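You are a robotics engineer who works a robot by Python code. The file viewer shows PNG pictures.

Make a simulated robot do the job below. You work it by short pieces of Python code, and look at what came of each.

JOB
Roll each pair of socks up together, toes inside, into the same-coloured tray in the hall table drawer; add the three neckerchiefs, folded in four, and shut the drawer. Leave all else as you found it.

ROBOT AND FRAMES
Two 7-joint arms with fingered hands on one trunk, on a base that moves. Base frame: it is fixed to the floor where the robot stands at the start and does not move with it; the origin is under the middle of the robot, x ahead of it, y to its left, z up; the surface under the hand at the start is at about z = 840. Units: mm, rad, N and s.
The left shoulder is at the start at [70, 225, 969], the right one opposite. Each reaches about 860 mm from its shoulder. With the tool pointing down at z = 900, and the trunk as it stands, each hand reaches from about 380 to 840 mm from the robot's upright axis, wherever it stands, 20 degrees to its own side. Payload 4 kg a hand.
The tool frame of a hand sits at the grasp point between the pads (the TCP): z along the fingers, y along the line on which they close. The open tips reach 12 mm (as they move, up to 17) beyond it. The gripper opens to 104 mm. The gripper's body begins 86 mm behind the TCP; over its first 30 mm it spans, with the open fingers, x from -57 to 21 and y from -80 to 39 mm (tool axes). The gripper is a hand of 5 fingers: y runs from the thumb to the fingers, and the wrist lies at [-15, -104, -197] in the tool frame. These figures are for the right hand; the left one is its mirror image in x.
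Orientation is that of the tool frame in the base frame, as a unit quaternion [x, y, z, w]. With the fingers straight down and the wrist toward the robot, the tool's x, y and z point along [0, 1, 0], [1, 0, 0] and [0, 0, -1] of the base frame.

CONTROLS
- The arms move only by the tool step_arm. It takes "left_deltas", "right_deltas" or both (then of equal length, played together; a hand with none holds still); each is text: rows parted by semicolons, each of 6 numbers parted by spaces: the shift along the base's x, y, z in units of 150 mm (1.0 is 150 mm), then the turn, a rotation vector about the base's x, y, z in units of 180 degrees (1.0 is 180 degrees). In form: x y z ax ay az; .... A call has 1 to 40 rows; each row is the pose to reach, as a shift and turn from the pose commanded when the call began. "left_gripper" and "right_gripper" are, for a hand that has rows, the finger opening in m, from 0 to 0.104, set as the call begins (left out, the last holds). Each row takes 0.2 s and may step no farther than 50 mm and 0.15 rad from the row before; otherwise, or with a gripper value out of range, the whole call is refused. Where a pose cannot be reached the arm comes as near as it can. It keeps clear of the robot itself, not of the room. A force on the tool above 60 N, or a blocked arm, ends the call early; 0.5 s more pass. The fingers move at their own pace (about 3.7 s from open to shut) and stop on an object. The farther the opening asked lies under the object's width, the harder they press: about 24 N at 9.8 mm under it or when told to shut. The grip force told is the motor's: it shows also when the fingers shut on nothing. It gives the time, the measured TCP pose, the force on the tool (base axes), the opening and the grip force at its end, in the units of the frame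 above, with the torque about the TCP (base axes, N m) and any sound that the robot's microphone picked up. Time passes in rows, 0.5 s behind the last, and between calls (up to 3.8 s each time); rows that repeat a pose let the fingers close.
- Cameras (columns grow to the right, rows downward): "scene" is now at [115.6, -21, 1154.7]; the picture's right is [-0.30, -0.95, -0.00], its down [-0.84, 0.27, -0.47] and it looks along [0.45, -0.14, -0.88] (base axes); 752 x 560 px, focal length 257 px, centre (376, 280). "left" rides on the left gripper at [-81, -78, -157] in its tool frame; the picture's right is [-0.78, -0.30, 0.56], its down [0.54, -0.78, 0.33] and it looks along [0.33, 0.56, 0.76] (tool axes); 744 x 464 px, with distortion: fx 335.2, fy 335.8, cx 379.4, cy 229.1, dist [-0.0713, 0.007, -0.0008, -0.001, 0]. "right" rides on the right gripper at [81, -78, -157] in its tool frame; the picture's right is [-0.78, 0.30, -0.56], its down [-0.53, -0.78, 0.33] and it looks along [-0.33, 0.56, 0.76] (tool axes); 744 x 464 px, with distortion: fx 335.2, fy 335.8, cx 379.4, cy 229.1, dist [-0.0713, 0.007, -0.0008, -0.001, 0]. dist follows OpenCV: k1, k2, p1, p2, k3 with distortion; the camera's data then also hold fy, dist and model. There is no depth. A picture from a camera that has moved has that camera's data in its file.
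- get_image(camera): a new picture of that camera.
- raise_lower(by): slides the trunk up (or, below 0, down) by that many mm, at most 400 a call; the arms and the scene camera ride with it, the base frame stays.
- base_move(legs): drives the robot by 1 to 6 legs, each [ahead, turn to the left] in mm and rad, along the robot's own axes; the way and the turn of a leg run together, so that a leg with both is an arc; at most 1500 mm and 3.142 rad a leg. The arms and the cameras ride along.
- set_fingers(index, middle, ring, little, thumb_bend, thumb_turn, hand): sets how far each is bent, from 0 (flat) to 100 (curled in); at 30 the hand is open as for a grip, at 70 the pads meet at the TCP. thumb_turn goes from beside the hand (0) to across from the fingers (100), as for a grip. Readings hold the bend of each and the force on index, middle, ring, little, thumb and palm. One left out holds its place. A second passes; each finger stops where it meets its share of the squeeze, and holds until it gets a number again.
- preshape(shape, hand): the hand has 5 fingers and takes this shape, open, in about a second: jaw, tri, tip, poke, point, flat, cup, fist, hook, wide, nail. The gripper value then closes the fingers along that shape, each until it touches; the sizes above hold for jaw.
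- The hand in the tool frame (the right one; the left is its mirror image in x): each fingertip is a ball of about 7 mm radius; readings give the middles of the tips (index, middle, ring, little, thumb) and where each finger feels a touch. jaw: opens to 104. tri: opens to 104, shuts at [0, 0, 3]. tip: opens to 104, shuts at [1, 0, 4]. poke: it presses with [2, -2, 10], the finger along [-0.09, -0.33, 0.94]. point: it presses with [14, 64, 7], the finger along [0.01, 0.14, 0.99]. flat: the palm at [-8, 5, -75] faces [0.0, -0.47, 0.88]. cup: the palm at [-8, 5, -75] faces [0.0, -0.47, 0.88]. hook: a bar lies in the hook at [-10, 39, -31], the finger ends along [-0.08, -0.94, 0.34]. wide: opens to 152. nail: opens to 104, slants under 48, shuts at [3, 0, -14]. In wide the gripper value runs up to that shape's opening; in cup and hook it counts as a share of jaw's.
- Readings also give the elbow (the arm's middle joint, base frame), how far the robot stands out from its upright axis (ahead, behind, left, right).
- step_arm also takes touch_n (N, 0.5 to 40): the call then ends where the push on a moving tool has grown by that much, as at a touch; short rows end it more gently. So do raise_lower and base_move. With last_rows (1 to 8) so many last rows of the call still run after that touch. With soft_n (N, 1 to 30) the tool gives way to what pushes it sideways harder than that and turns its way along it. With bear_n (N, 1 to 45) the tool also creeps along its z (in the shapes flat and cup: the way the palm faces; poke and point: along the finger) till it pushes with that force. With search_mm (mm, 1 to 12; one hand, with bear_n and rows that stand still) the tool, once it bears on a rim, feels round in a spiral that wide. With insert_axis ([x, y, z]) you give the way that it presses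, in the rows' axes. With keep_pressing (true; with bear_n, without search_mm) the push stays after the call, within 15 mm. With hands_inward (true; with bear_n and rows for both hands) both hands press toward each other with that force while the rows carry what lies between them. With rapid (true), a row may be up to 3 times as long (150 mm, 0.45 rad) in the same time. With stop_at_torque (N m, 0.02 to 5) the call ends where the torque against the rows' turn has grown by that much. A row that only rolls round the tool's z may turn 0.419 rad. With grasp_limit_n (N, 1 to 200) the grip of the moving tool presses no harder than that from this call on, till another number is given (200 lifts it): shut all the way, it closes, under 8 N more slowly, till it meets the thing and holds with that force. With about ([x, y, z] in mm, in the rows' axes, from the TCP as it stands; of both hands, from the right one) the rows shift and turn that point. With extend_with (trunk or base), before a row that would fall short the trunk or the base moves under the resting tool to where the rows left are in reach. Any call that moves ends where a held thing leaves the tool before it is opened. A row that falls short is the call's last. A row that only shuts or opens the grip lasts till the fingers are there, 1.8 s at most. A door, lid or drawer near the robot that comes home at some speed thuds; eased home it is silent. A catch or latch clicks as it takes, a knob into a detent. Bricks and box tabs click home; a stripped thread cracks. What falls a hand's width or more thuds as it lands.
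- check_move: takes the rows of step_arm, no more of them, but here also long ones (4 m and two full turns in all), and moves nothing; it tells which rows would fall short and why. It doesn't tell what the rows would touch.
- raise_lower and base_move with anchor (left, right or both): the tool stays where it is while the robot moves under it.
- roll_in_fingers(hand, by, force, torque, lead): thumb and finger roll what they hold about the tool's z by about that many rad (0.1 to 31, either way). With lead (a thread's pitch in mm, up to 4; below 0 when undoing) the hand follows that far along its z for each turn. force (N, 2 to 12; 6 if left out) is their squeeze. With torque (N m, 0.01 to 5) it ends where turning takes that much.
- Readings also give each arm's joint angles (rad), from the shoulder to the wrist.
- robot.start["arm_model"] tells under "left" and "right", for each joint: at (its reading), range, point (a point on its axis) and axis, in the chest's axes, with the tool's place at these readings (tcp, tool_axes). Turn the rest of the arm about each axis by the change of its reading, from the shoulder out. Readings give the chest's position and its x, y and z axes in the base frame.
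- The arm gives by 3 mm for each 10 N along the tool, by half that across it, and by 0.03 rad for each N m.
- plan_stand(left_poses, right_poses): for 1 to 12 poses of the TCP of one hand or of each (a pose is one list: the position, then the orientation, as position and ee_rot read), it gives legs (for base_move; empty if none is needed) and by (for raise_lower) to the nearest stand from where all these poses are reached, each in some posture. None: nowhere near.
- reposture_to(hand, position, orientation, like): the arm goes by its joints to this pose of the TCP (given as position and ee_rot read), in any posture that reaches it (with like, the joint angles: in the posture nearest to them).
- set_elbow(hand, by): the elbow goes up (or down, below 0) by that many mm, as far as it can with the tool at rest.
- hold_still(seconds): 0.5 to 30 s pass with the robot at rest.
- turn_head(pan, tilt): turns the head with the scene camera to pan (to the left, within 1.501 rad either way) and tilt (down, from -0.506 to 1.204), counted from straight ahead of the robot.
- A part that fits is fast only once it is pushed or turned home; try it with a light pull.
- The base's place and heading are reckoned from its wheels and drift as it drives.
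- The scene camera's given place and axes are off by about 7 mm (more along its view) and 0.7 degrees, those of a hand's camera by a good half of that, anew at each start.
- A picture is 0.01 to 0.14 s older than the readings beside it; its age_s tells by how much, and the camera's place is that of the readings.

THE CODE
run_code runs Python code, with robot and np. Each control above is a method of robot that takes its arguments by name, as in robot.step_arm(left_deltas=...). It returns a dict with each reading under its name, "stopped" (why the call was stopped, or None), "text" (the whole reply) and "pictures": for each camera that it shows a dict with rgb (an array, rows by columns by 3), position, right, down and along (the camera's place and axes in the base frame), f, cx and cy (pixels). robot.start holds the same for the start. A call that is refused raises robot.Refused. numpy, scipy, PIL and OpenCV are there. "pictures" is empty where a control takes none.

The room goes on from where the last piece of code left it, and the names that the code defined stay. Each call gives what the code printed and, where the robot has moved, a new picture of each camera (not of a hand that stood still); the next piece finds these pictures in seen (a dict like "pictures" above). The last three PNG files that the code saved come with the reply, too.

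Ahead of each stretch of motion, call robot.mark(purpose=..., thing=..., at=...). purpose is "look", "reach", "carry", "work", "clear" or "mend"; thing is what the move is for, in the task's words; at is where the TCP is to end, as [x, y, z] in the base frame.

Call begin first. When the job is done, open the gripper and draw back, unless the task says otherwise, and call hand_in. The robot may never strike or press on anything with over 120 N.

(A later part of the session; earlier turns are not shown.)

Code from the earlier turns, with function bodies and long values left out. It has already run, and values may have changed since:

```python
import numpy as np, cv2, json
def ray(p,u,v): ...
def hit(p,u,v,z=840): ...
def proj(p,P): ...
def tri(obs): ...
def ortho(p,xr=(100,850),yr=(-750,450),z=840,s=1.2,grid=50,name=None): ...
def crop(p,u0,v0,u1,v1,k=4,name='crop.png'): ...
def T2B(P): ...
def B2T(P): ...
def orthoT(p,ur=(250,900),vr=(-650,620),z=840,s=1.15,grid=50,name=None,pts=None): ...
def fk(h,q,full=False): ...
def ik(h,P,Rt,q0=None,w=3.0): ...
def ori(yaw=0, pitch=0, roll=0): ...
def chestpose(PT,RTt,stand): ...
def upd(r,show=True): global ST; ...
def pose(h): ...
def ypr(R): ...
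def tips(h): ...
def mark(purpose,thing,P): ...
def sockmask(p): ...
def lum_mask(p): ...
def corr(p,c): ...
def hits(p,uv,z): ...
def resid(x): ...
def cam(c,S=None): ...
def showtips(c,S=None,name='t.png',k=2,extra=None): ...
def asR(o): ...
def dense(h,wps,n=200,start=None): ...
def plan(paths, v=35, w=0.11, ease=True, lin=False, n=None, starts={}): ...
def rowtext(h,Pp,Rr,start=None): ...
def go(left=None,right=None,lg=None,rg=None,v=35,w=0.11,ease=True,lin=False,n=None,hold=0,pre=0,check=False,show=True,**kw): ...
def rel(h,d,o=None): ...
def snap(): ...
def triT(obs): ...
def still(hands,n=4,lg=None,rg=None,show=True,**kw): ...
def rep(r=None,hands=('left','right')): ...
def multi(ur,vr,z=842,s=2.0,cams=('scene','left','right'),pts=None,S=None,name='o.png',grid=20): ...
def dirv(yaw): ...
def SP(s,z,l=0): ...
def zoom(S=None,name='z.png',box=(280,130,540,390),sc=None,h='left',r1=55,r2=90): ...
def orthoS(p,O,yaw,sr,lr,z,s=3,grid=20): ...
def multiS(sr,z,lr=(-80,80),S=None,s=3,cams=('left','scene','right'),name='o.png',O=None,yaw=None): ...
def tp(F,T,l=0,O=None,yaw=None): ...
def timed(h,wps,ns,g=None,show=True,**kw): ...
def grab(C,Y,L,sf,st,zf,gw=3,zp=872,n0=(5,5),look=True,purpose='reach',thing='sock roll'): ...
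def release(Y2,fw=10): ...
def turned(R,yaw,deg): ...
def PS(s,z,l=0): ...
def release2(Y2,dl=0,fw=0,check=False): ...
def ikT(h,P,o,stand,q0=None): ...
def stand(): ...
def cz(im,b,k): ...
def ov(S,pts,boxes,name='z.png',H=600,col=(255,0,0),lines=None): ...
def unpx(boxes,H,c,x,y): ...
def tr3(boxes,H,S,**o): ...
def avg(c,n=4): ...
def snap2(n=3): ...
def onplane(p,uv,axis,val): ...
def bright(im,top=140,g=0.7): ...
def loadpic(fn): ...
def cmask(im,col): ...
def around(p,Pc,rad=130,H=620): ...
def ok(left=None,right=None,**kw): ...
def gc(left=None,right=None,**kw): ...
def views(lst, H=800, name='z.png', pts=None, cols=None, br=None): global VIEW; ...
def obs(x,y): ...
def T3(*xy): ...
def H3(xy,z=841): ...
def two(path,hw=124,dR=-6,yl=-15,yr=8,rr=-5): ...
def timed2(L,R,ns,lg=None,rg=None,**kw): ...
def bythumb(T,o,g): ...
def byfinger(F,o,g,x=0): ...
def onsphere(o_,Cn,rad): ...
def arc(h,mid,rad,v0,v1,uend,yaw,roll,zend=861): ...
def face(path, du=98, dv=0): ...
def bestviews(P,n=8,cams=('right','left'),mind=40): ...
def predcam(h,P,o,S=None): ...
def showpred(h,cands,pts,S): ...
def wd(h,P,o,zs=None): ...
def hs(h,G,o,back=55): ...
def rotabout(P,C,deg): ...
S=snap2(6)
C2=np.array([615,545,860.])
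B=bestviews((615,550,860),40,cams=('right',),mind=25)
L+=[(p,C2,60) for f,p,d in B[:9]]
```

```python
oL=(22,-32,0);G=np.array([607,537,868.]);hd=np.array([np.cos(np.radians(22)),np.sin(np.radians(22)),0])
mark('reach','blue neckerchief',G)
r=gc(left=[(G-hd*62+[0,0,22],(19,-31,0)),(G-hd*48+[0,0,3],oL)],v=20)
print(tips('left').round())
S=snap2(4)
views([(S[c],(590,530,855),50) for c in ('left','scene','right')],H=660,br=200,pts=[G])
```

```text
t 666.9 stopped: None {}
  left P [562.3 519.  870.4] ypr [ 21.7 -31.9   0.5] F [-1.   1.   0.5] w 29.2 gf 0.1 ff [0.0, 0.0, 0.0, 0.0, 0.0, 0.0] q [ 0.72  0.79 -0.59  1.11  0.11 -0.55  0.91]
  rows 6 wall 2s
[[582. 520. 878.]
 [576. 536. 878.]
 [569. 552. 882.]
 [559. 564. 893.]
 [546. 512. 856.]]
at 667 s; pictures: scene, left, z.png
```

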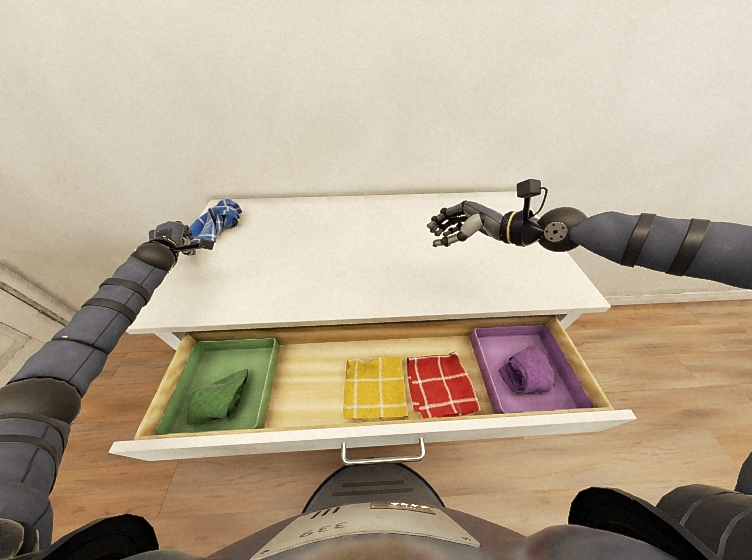

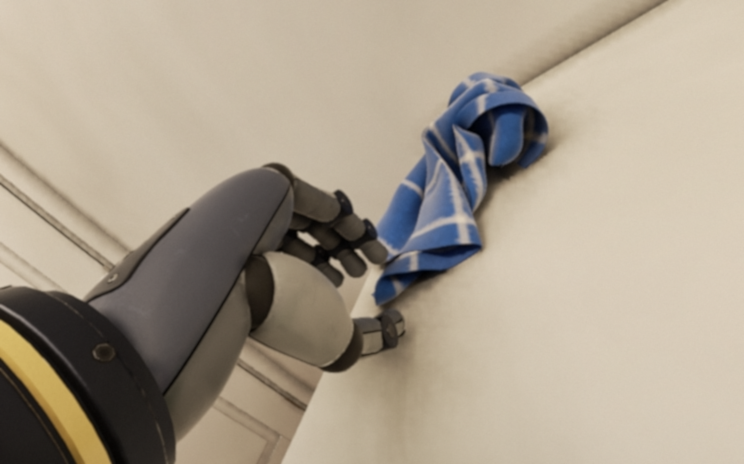

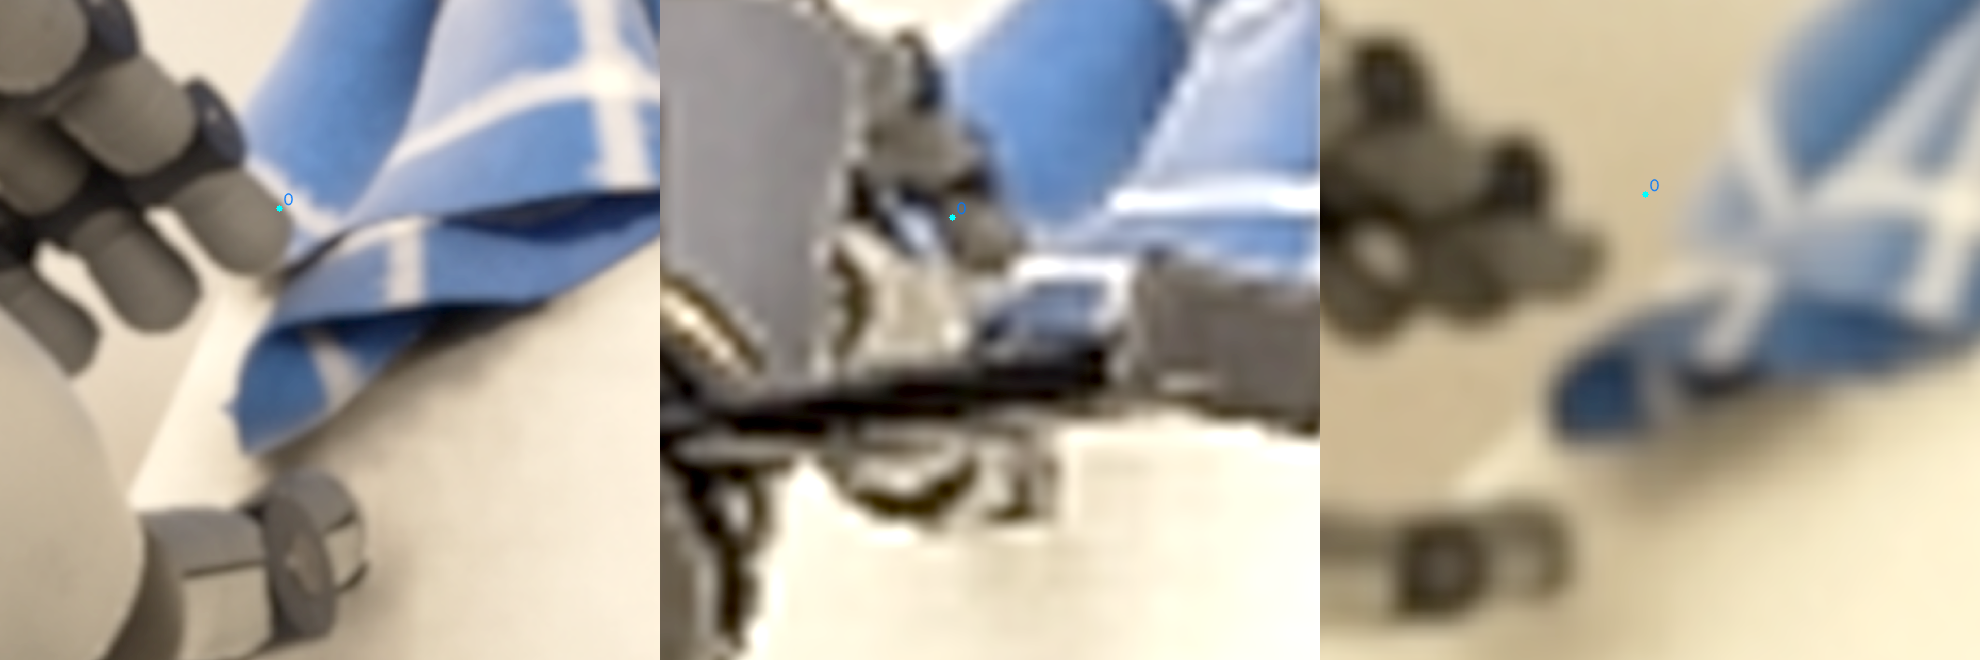

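```python
Pp=loadpic('pics/1461_left.json')
views([(S['left'],(590,530,855),50),(Pp,(585,520,850),45),(S['right'],(590,530,855),50)],H=640,br=200)
k=640/660
def a(x,y): return (x*k,y*k)
def c(x,y): return ((x-1320)*k+1280,y*k)
def b(x,y): return (x+640,y)
print('F',T3(a(248,456),b(165,448)),T3(a(248,456),b(165,448),c(1570,440)))
print('hem2',T3(a(405,305),b(340,250)),T3(a(405,305),b(340,250),c(1715,362)))
print('cross2',T3(a(408,232),b(300,180)),T3(a(408,232),b(300,180),c(1757,275)))
print('floor',T3(a(345,385),b(258,338)),T3(a(345,385),b(258,338),c(1660,405)))
print('Qtip',T3(a(224,408),b(72,413)))
print('top hem line3',T3(a(625,190),b(527,95)))
```

```text
F (array([575.9, 547.9, 847.7]), array([0.3, 0.3])) (array([576.8, 549. , 845.5]), array([1. , 1.2, 2. ]))
hem2 (array([587.1, 511.8, 858. ]), array([0.4, 0.4])) (array([588.8, 513.2, 854.4]), array([1.8, 1.9, 3.3]))
cross2 (array([602.9, 516. , 858.8]), array([0.6, 0.6])) (array([603.7, 516.6, 856.9]), array([0.9, 1.5, 2.1]))
floor (array([585.5, 530.1, 849.3]), array([1.4, 1.4])) (array([584.6, 530. , 848.1]), array([0.4, 2.9, 3.1]))
Qtip (array([594.9, 567.6, 842.7]), array([0.7, 0.7]))
top hem line3 (array([605.8, 482.9, 851.6]), array([1., 1.]))
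at 667 s; pictures: z.png
```

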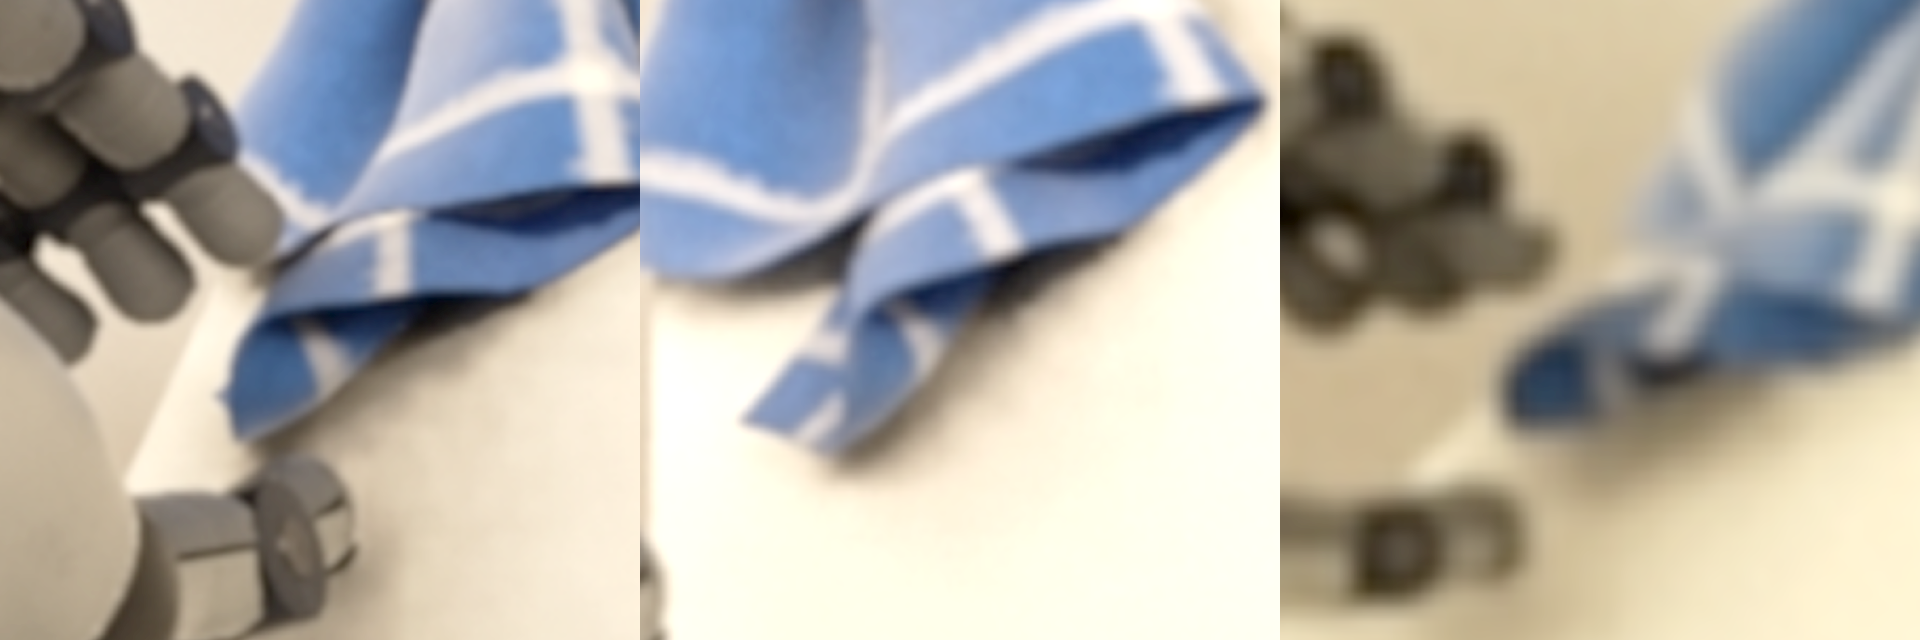

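```python
G=np.array([609.5,540.5,871.])
mark('reach','blue neckerchief',G)
r=gc(left=[(G-hd*24,oL),(G,oL)],v=10)
print(tips('left').round())
S=snap2(4)
views([(S[c],(595,535,860),50) for c in ('left','scene','right')],H=660,br=200)
```

```text
t 668.7 stopped: None {}
  left P [609.7 540.5 871.7] ypr [ 22.4 -31.6  -0.1] F [-0.9  0.9 -1.5] w 29.2 gf 0.0 ff [0.0, 0.1, 0.0, 0.0, 0.0, 0.0] q [ 0.94  0.66 -0.68  0.71  0.24 -0.38  0.74]
  rows 7 wall 3s
[[630. 542. 879.]
 [623. 558. 879.]
 [616. 574. 883.]
 [607. 585. 894.]
 [593. 534. 858.]]
at 669 s; pictures: scene, left, z.png
```

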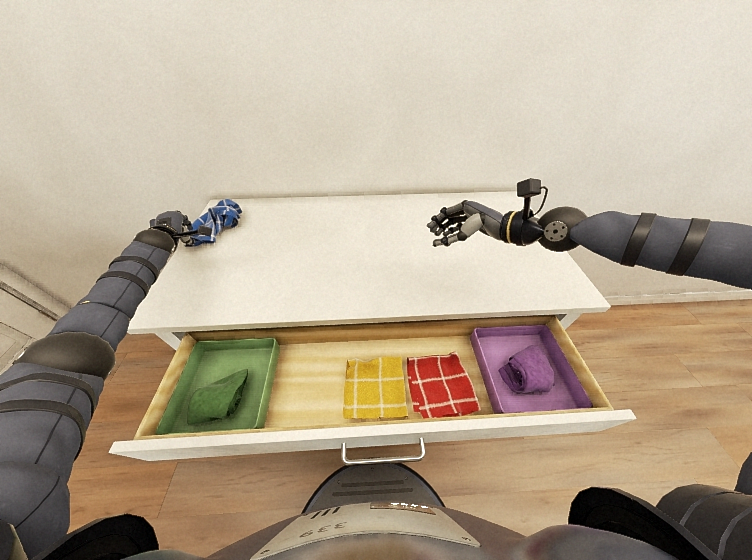

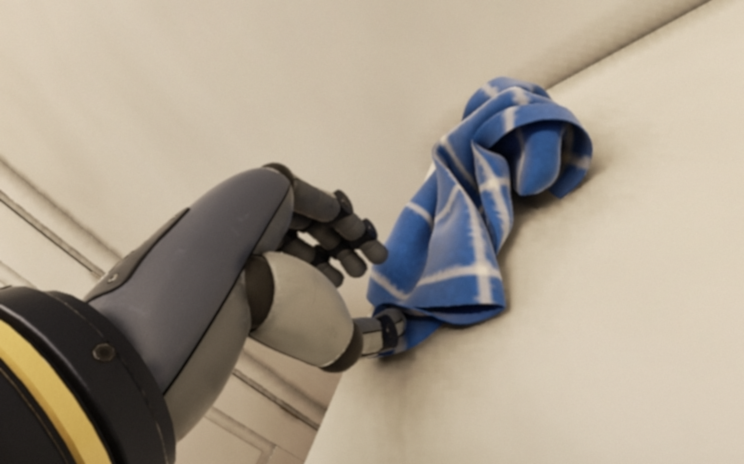

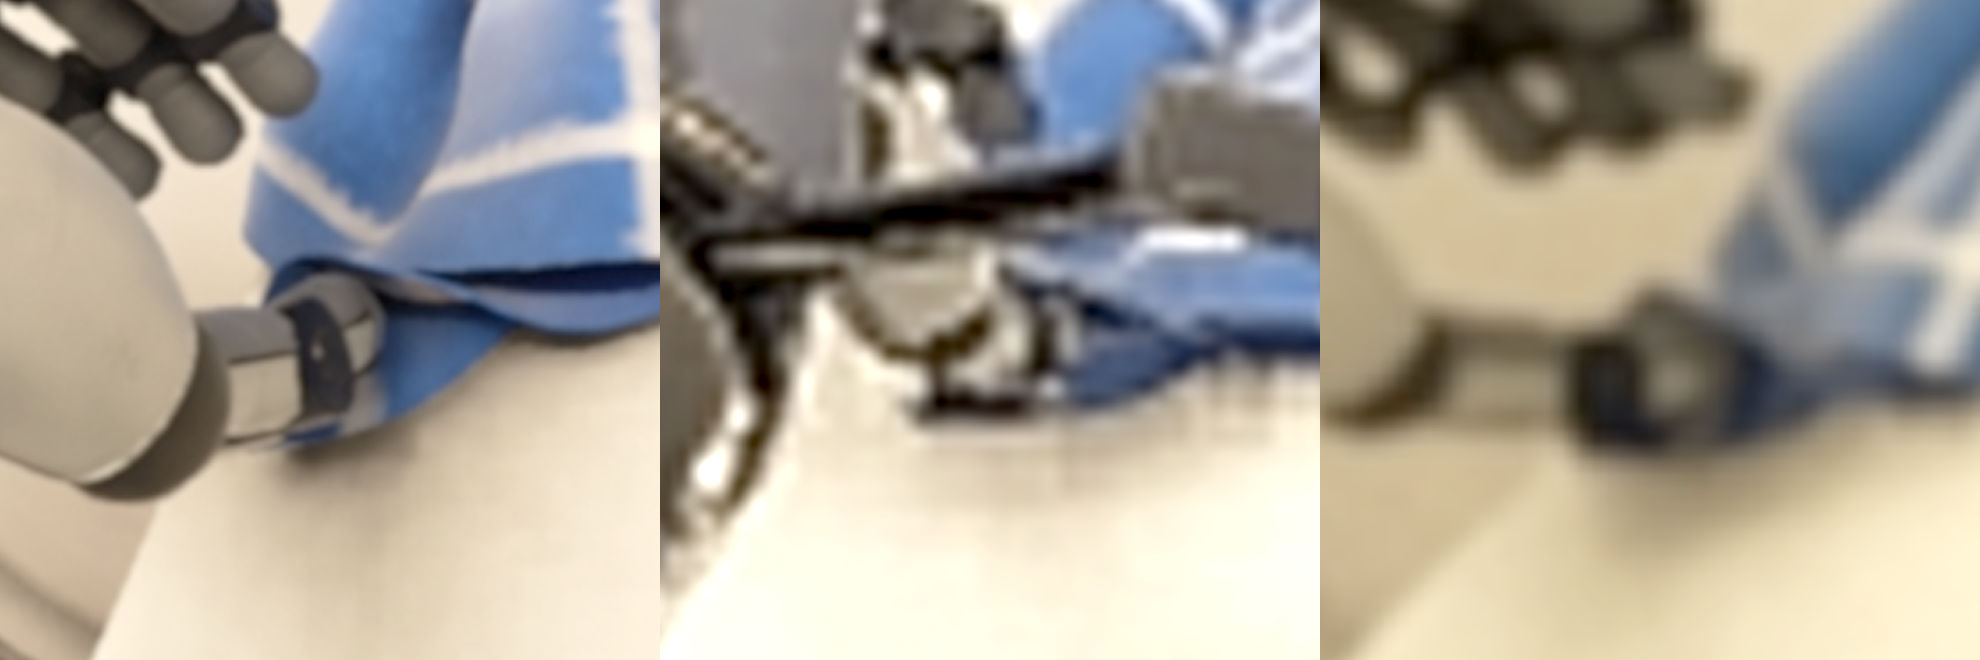

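```python
oL2=(22,-19,0);G2=np.array([609.5,540,859.5])
print(wd('left',G2,oL2))
mark('reach','blue neckerchief',G2)
r=gc(left=[(G2,oL2)],v=6,w=0.06)
print(tips('left').round())
S=snap2(3)
views([(S[c],(605,535,855),50) for c in ('left','scene','right')],H=660,br=200)
```

```text
635
t 670.9 stopped: None {}
  left P [609.4 540.  860.3] ypr [ 21.9 -19.3  -0.3] F [-0.5  0.7  2.5] w 26.5 gf 0.1 ff [0.0, 0.1, 0.0, 0.1, 0.0, 0.0] q [ 1.14  0.58 -0.79  0.41  0.74 -0.48  0.26]
  rows 6 wall 6s
[[630. 542. 863.]
 [624. 558. 864.]
 [618. 574. 867.]
 [611. 587. 879.]
 [592. 533. 850.]]
at 671 s; pictures: scene, left, z.png
```

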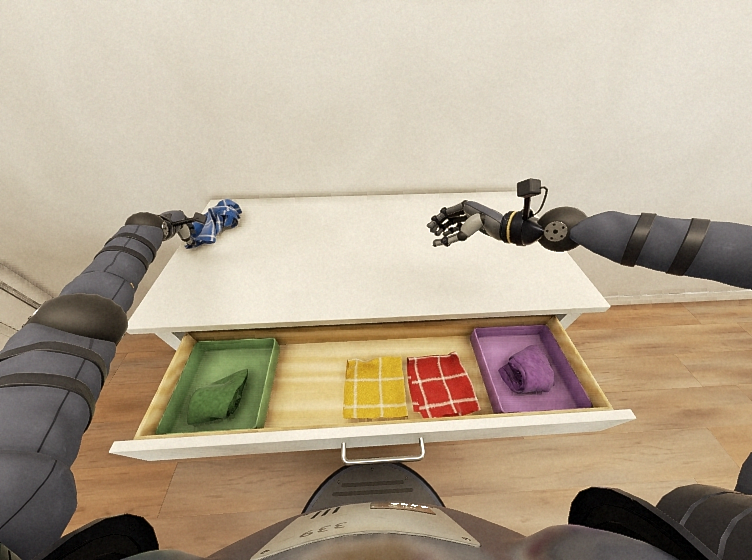

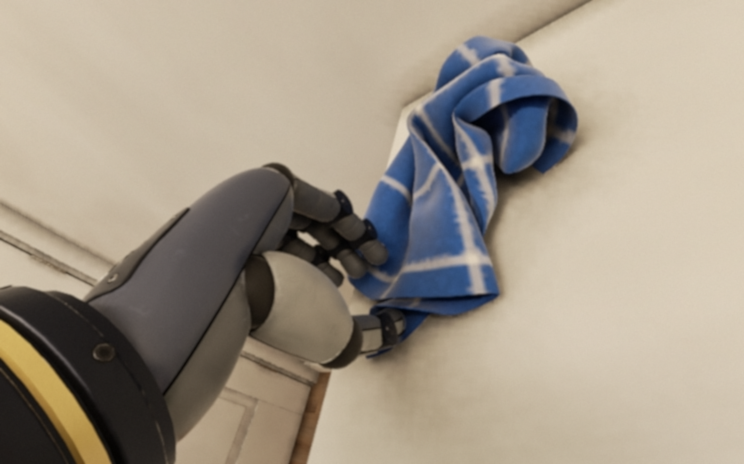

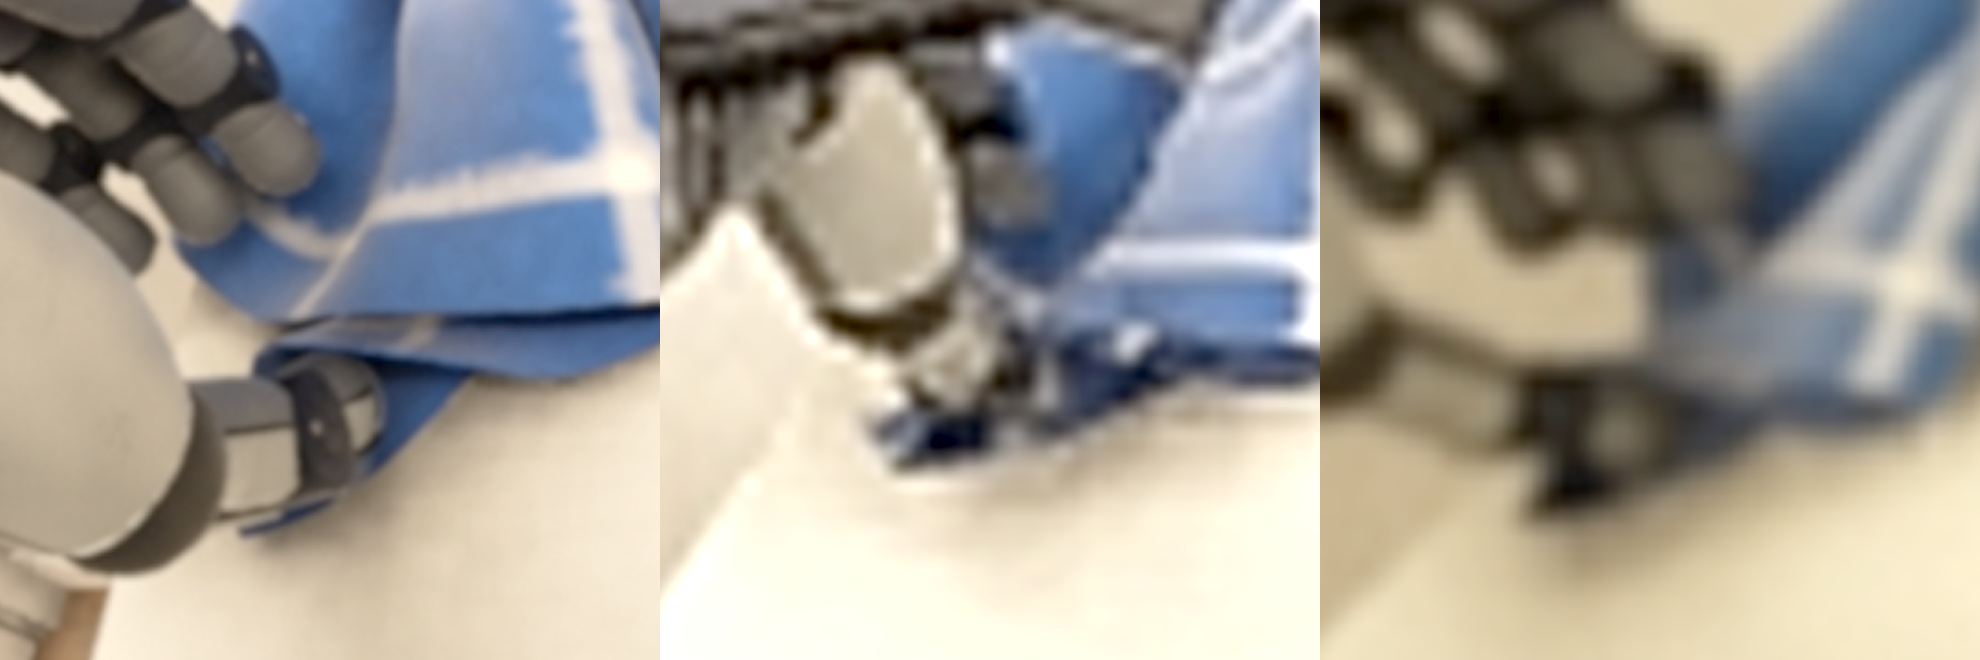

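```python
mark('reach','blue neckerchief',(610,540,858))
r=timed('left',[((610,540,858),oL2),((610,540,857.5),oL2)],[1,5],g=0)
print(tips('left').round())
mark('carry','blue neckerchief',(590,520,915))
r=gc(left=[((605,536,878),(21,-22,0)),((588,518,918),(17,-28,0))],v=14)
S=snap2(3)
views([(S[c],(595,520,885),90) for c in ('left','scene','right')],H=660,br=200)
```

```text
t 672.5 stopped: None {}
  left P [609.9 540.4 856.7] ypr [ 21.8 -19.1   0.2] F [-0.2  1.2  0.9] w 0.0 gf 23.9 ff [0.0, 0.0, 0.0, 0.0, 0.0, 0.1] q [ 1.15  0.56 -0.79  0.39  0.74 -0.47  0.24]
  rows 6 wall 5s
[[620. 537. 855.]
 [609. 553. 853.]
 [599. 567. 857.]
 [592. 579. 868.]
 [605. 538. 851.]]
t 675.1 stopped: None {}
  left P [587.9 517.3 918.4] ypr [ 17.2 -27.9   0.2] F [-1.8  2.6  0.3] w 0.0 gf 23.7 ff [0.1, 0.0, 0.0, 0.1, 0.0, 0.1] q [ 0.97  0.83 -0.81  1.    0.52 -0.56  0.64]
  rows 7 wall 11s
at 675 s; pictures: scene, left, z.png
```

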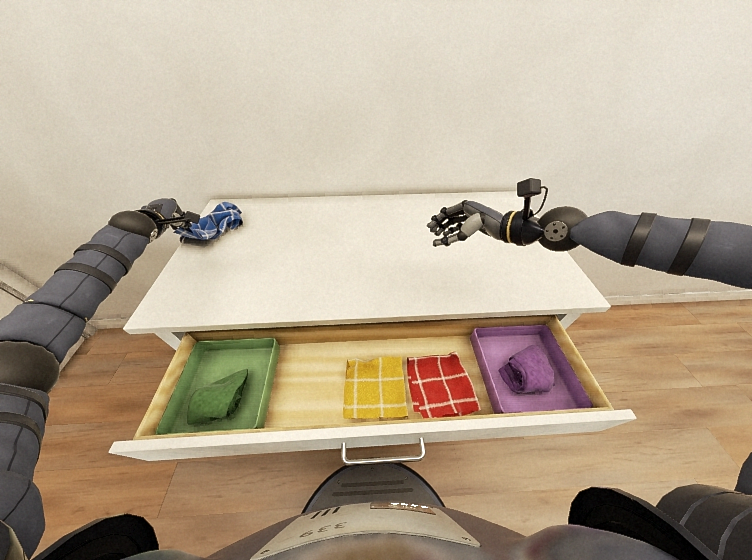

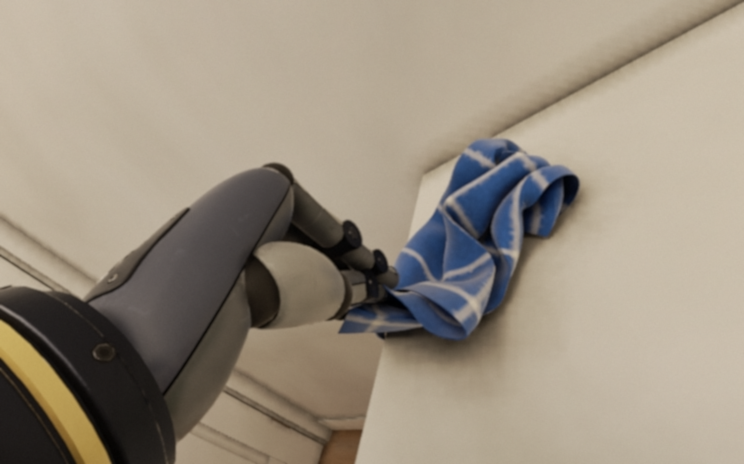

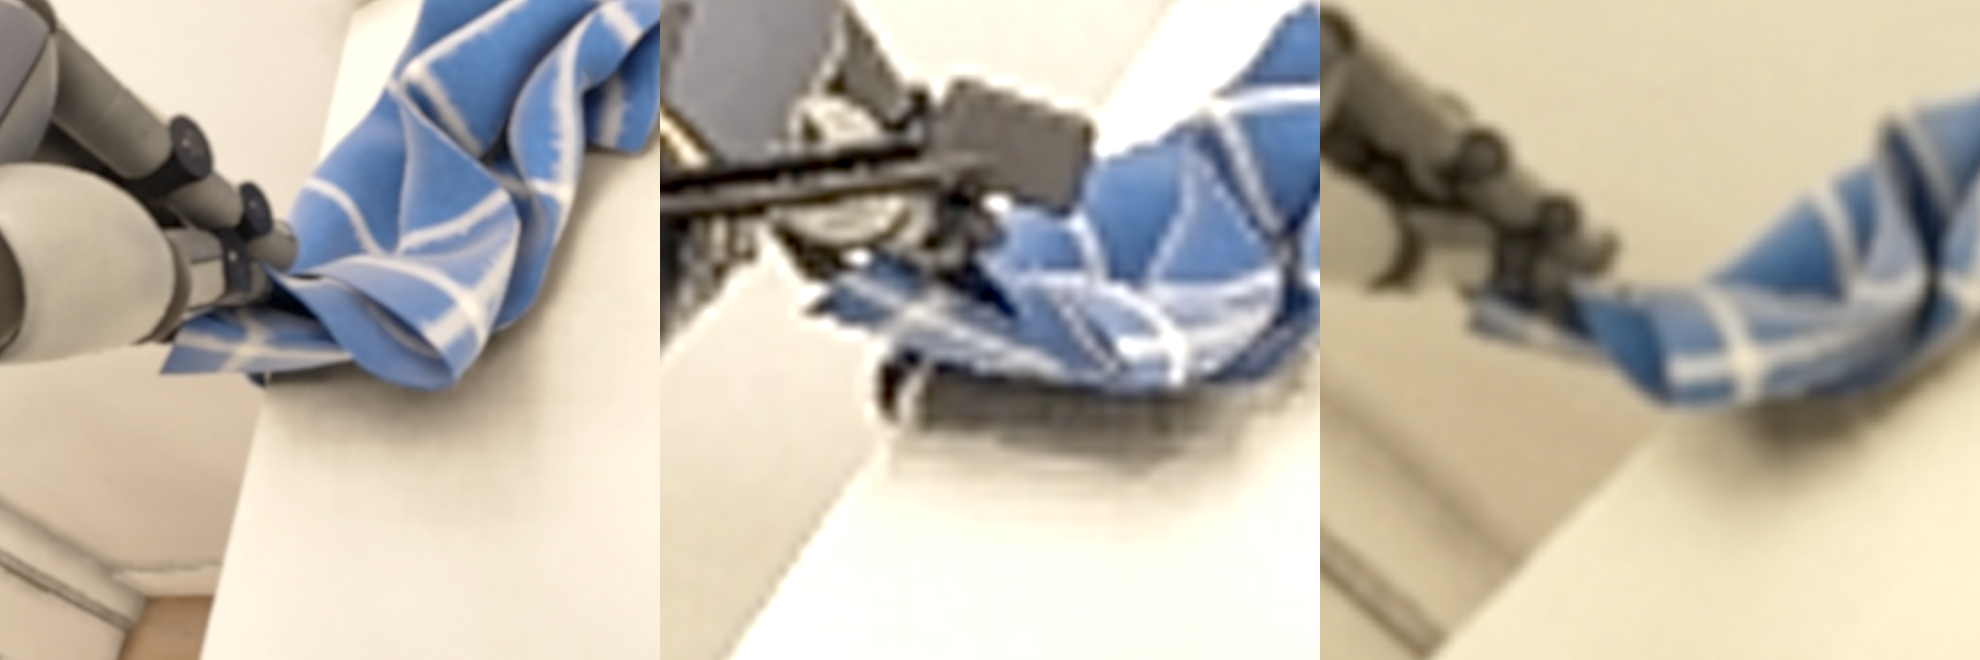

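```python
topL=(465,75,1215)
mark('carry','blue neckerchief',topL)
r=gc(left=[((560,430,1000),(12,-32,0)),((505,240,1140),(3,-38,0)),(topL,(-3,-40,0))],v=26,w=0.1)
S=snap2(2)
views([(S[c],(470,70,1060),200) for c in ('scene','left','right')],H=660,br=220)
```

```text
t 680.2 stopped: None {}
  left P [ 465.2   74.4 1215. ] ypr [ -3.  -39.9  -0.2] F [-1.8  2.8 -0.2] w 0.0 gf 23.6 ff [0.0, 0.0, 0.0, 0.0, 0.0, 0.0] q [ 1.37  0.41 -0.88  1.89  0.31 -1.54  0.92]
  rows 23 wall 18s
at 681 s; pictures: scene, left, z.png
```

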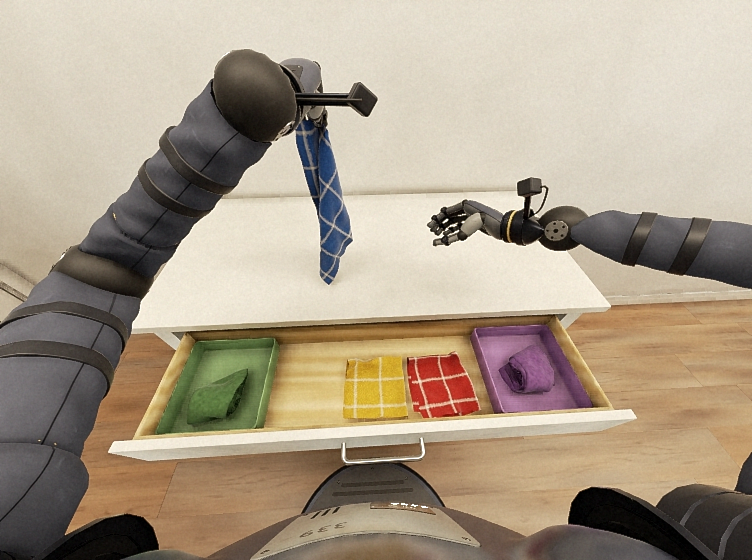

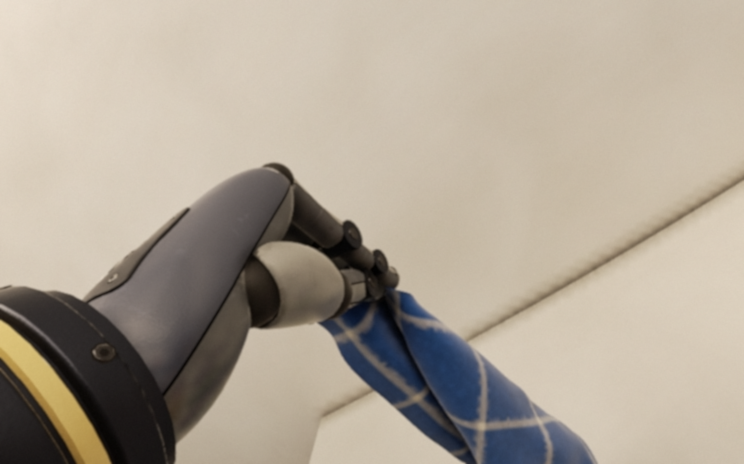

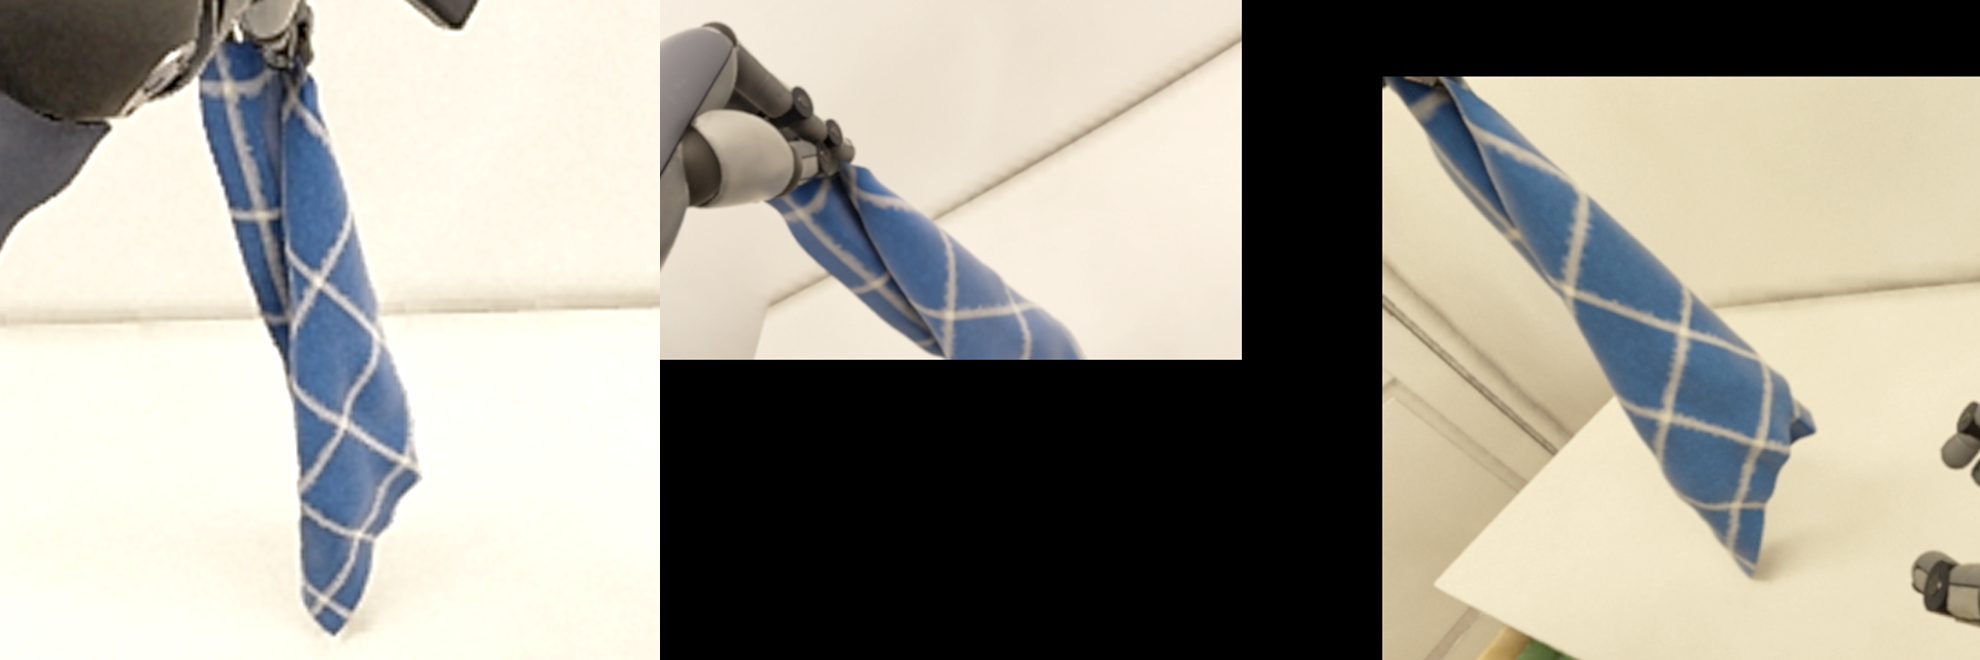

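```python
S0=S;S=snap2(4);print(np.abs(S0['right']['rgb'].astype(float)-S['right']['rgb']).mean())
views([(S['scene'],(470,70,1060),200),(S['right'],(490,50,980),110),(S['left'],(465,75,1160),90)],H=660,br=200)
```

```text
5.998902136633296
at 682 s; pictures: z.png
```

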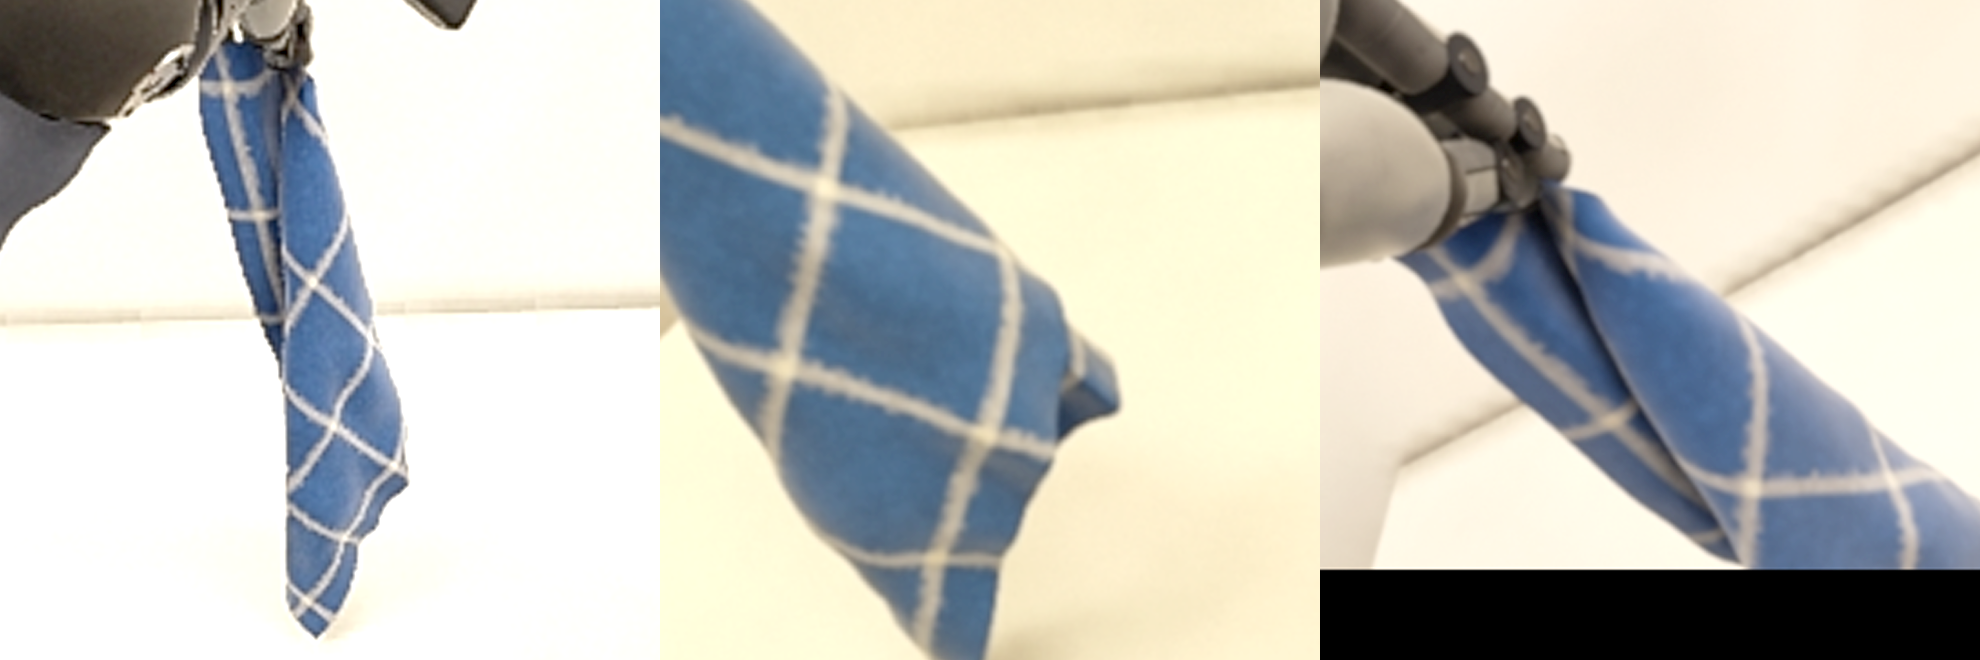

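```python
mark('reach','blue neckerchief',(450,-10,1020))
r=gc(left=[((450,62,1228),(-42,-38,0)),((430,50,1240),(-82,-36,0))],right=[((430,-145,1020),(0,-2,68)),((450,-125,1020),(5,0,80))],v=20,w=0.085)
S=snap2(1)
```

```text
t 686.5 stopped: None {}
  left P [ 430.    50.5 1240.2] ypr [-82.3 -36.2   0.3] F [-2.   0.9  1.3] w 0.0 gf 24.0 ff [0.0, 0.0, 0.0, 0.0, 0.0, 0.1] q [ 1.4   0.39 -0.56  1.22  1.86 -1.37 -0.64]
  right P [ 450.1 -124.7 1019.8] ypr [ 4.7  0.2 80.1] F [-3.7  1.2 -0.4] w 35.1 gf 0.1 ff [0.1, 0.0, 0.0, 0.0, 0.1, 0.0] q [ 0.96  0.88 -1.04  1.5   2.48 -0.51  0.15]
  rows 18 wall 12s
at 687 s; pictures: scene, right, left
```

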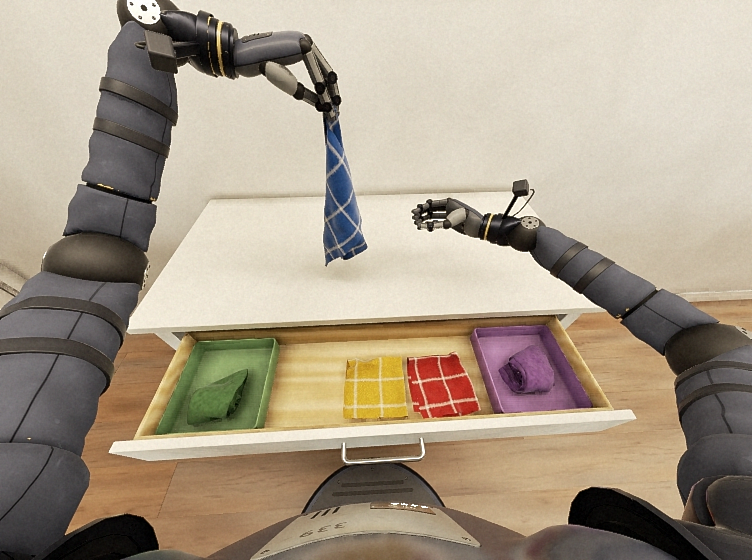

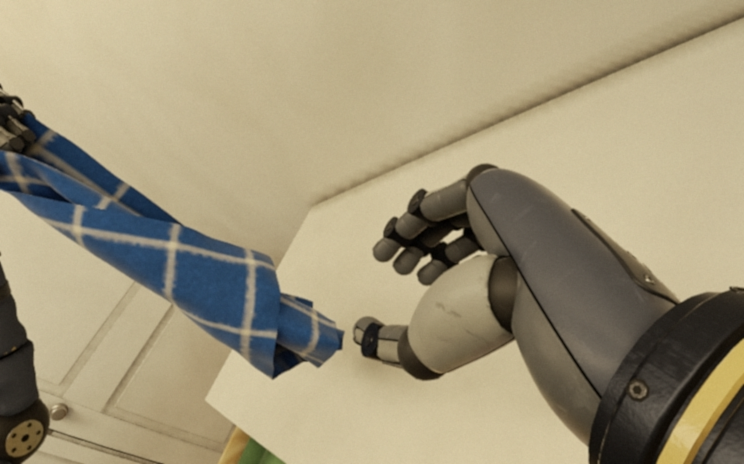

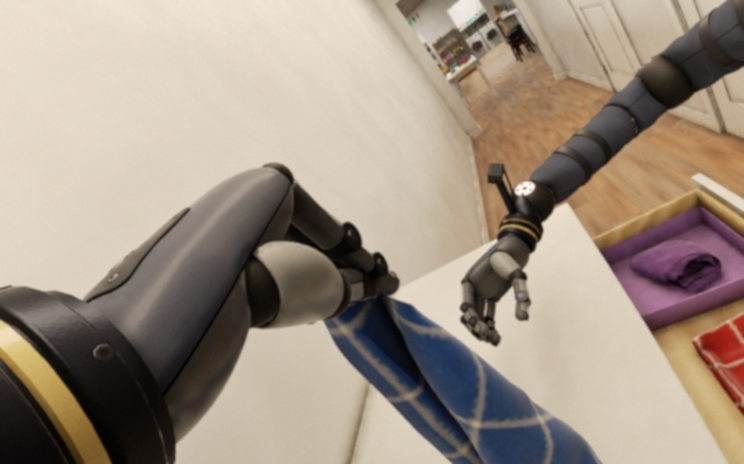

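```python
S0=snap2(1);S=snap2(3)
print(np.abs(S0['right']['rgb'].astype(float)-S['right']['rgb']).mean())
views([(S[c],(430,35,1050),200) for c in ('scene','right')],H=950,br=200)
```

```text
5.633466197009023
at 687 s; pictures: z.png
```

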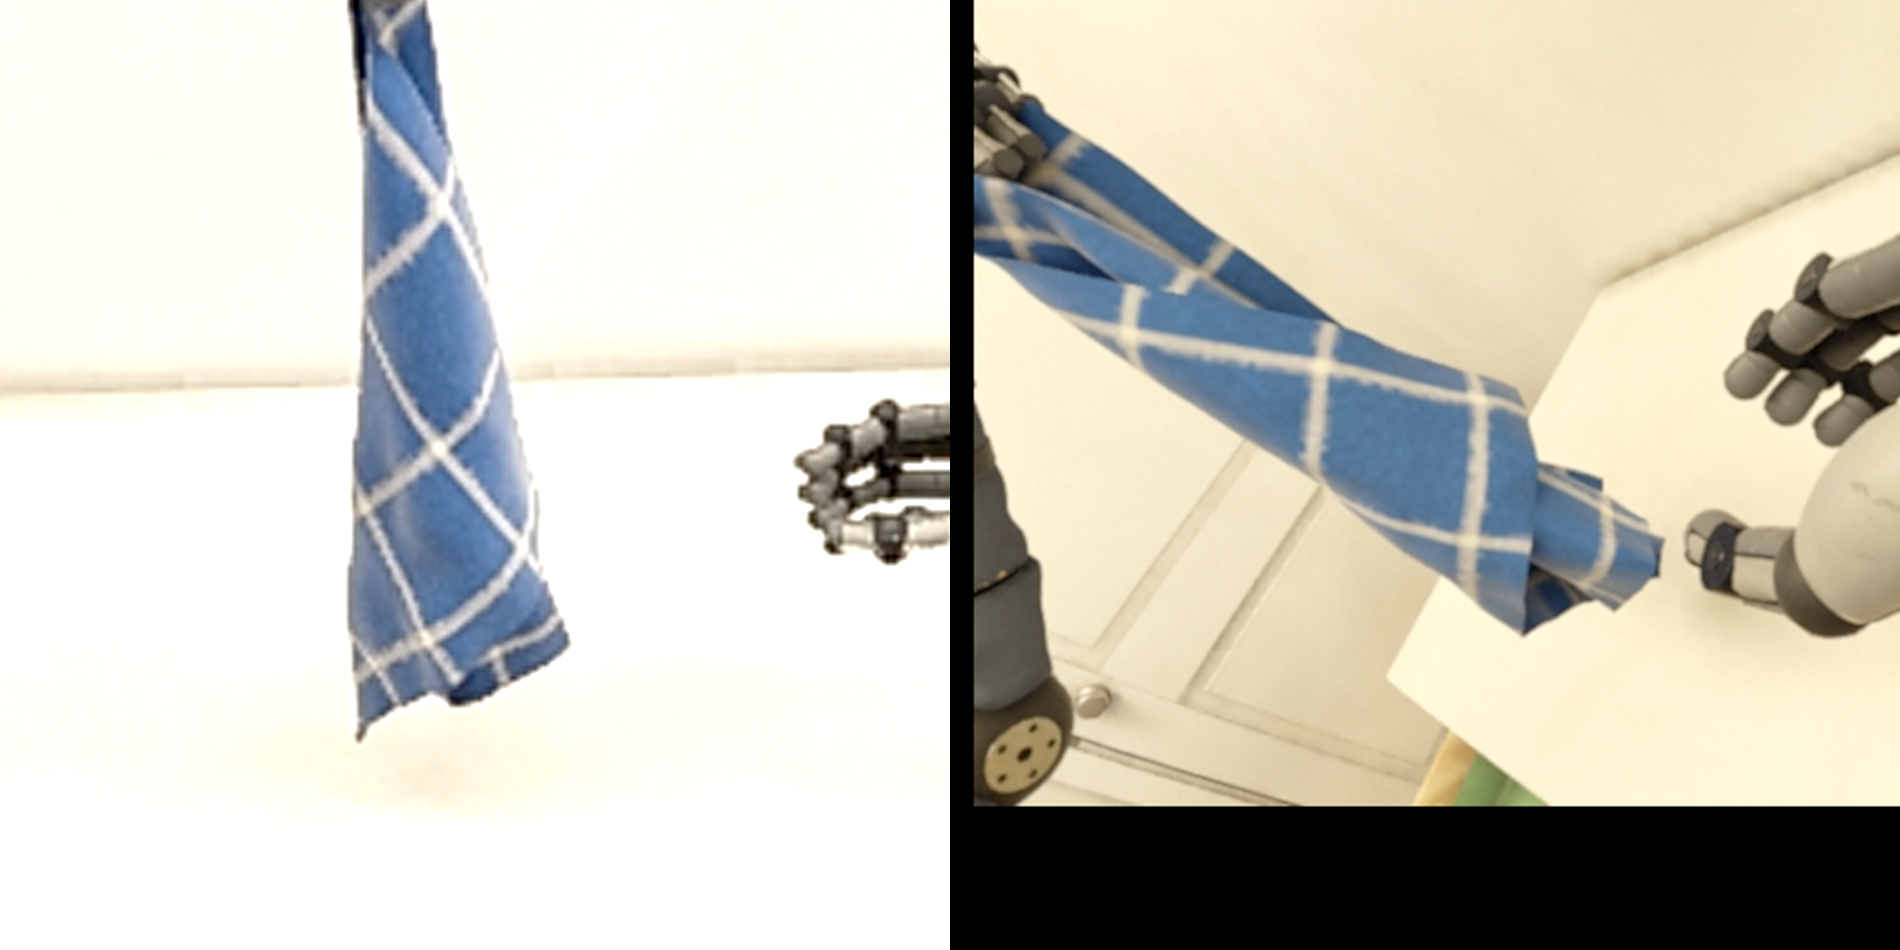

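```python
S0=S;S=snap2(4)
print(np.abs(S0['right']['rgb'].astype(float)-S['right']['rgb']).mean())
views([(S[c],(430,35,970),110) for c in ('scene','right')],H=950,br=180)
```

```text
2.0125467340254604
at 687 s; pictures: z.png
```

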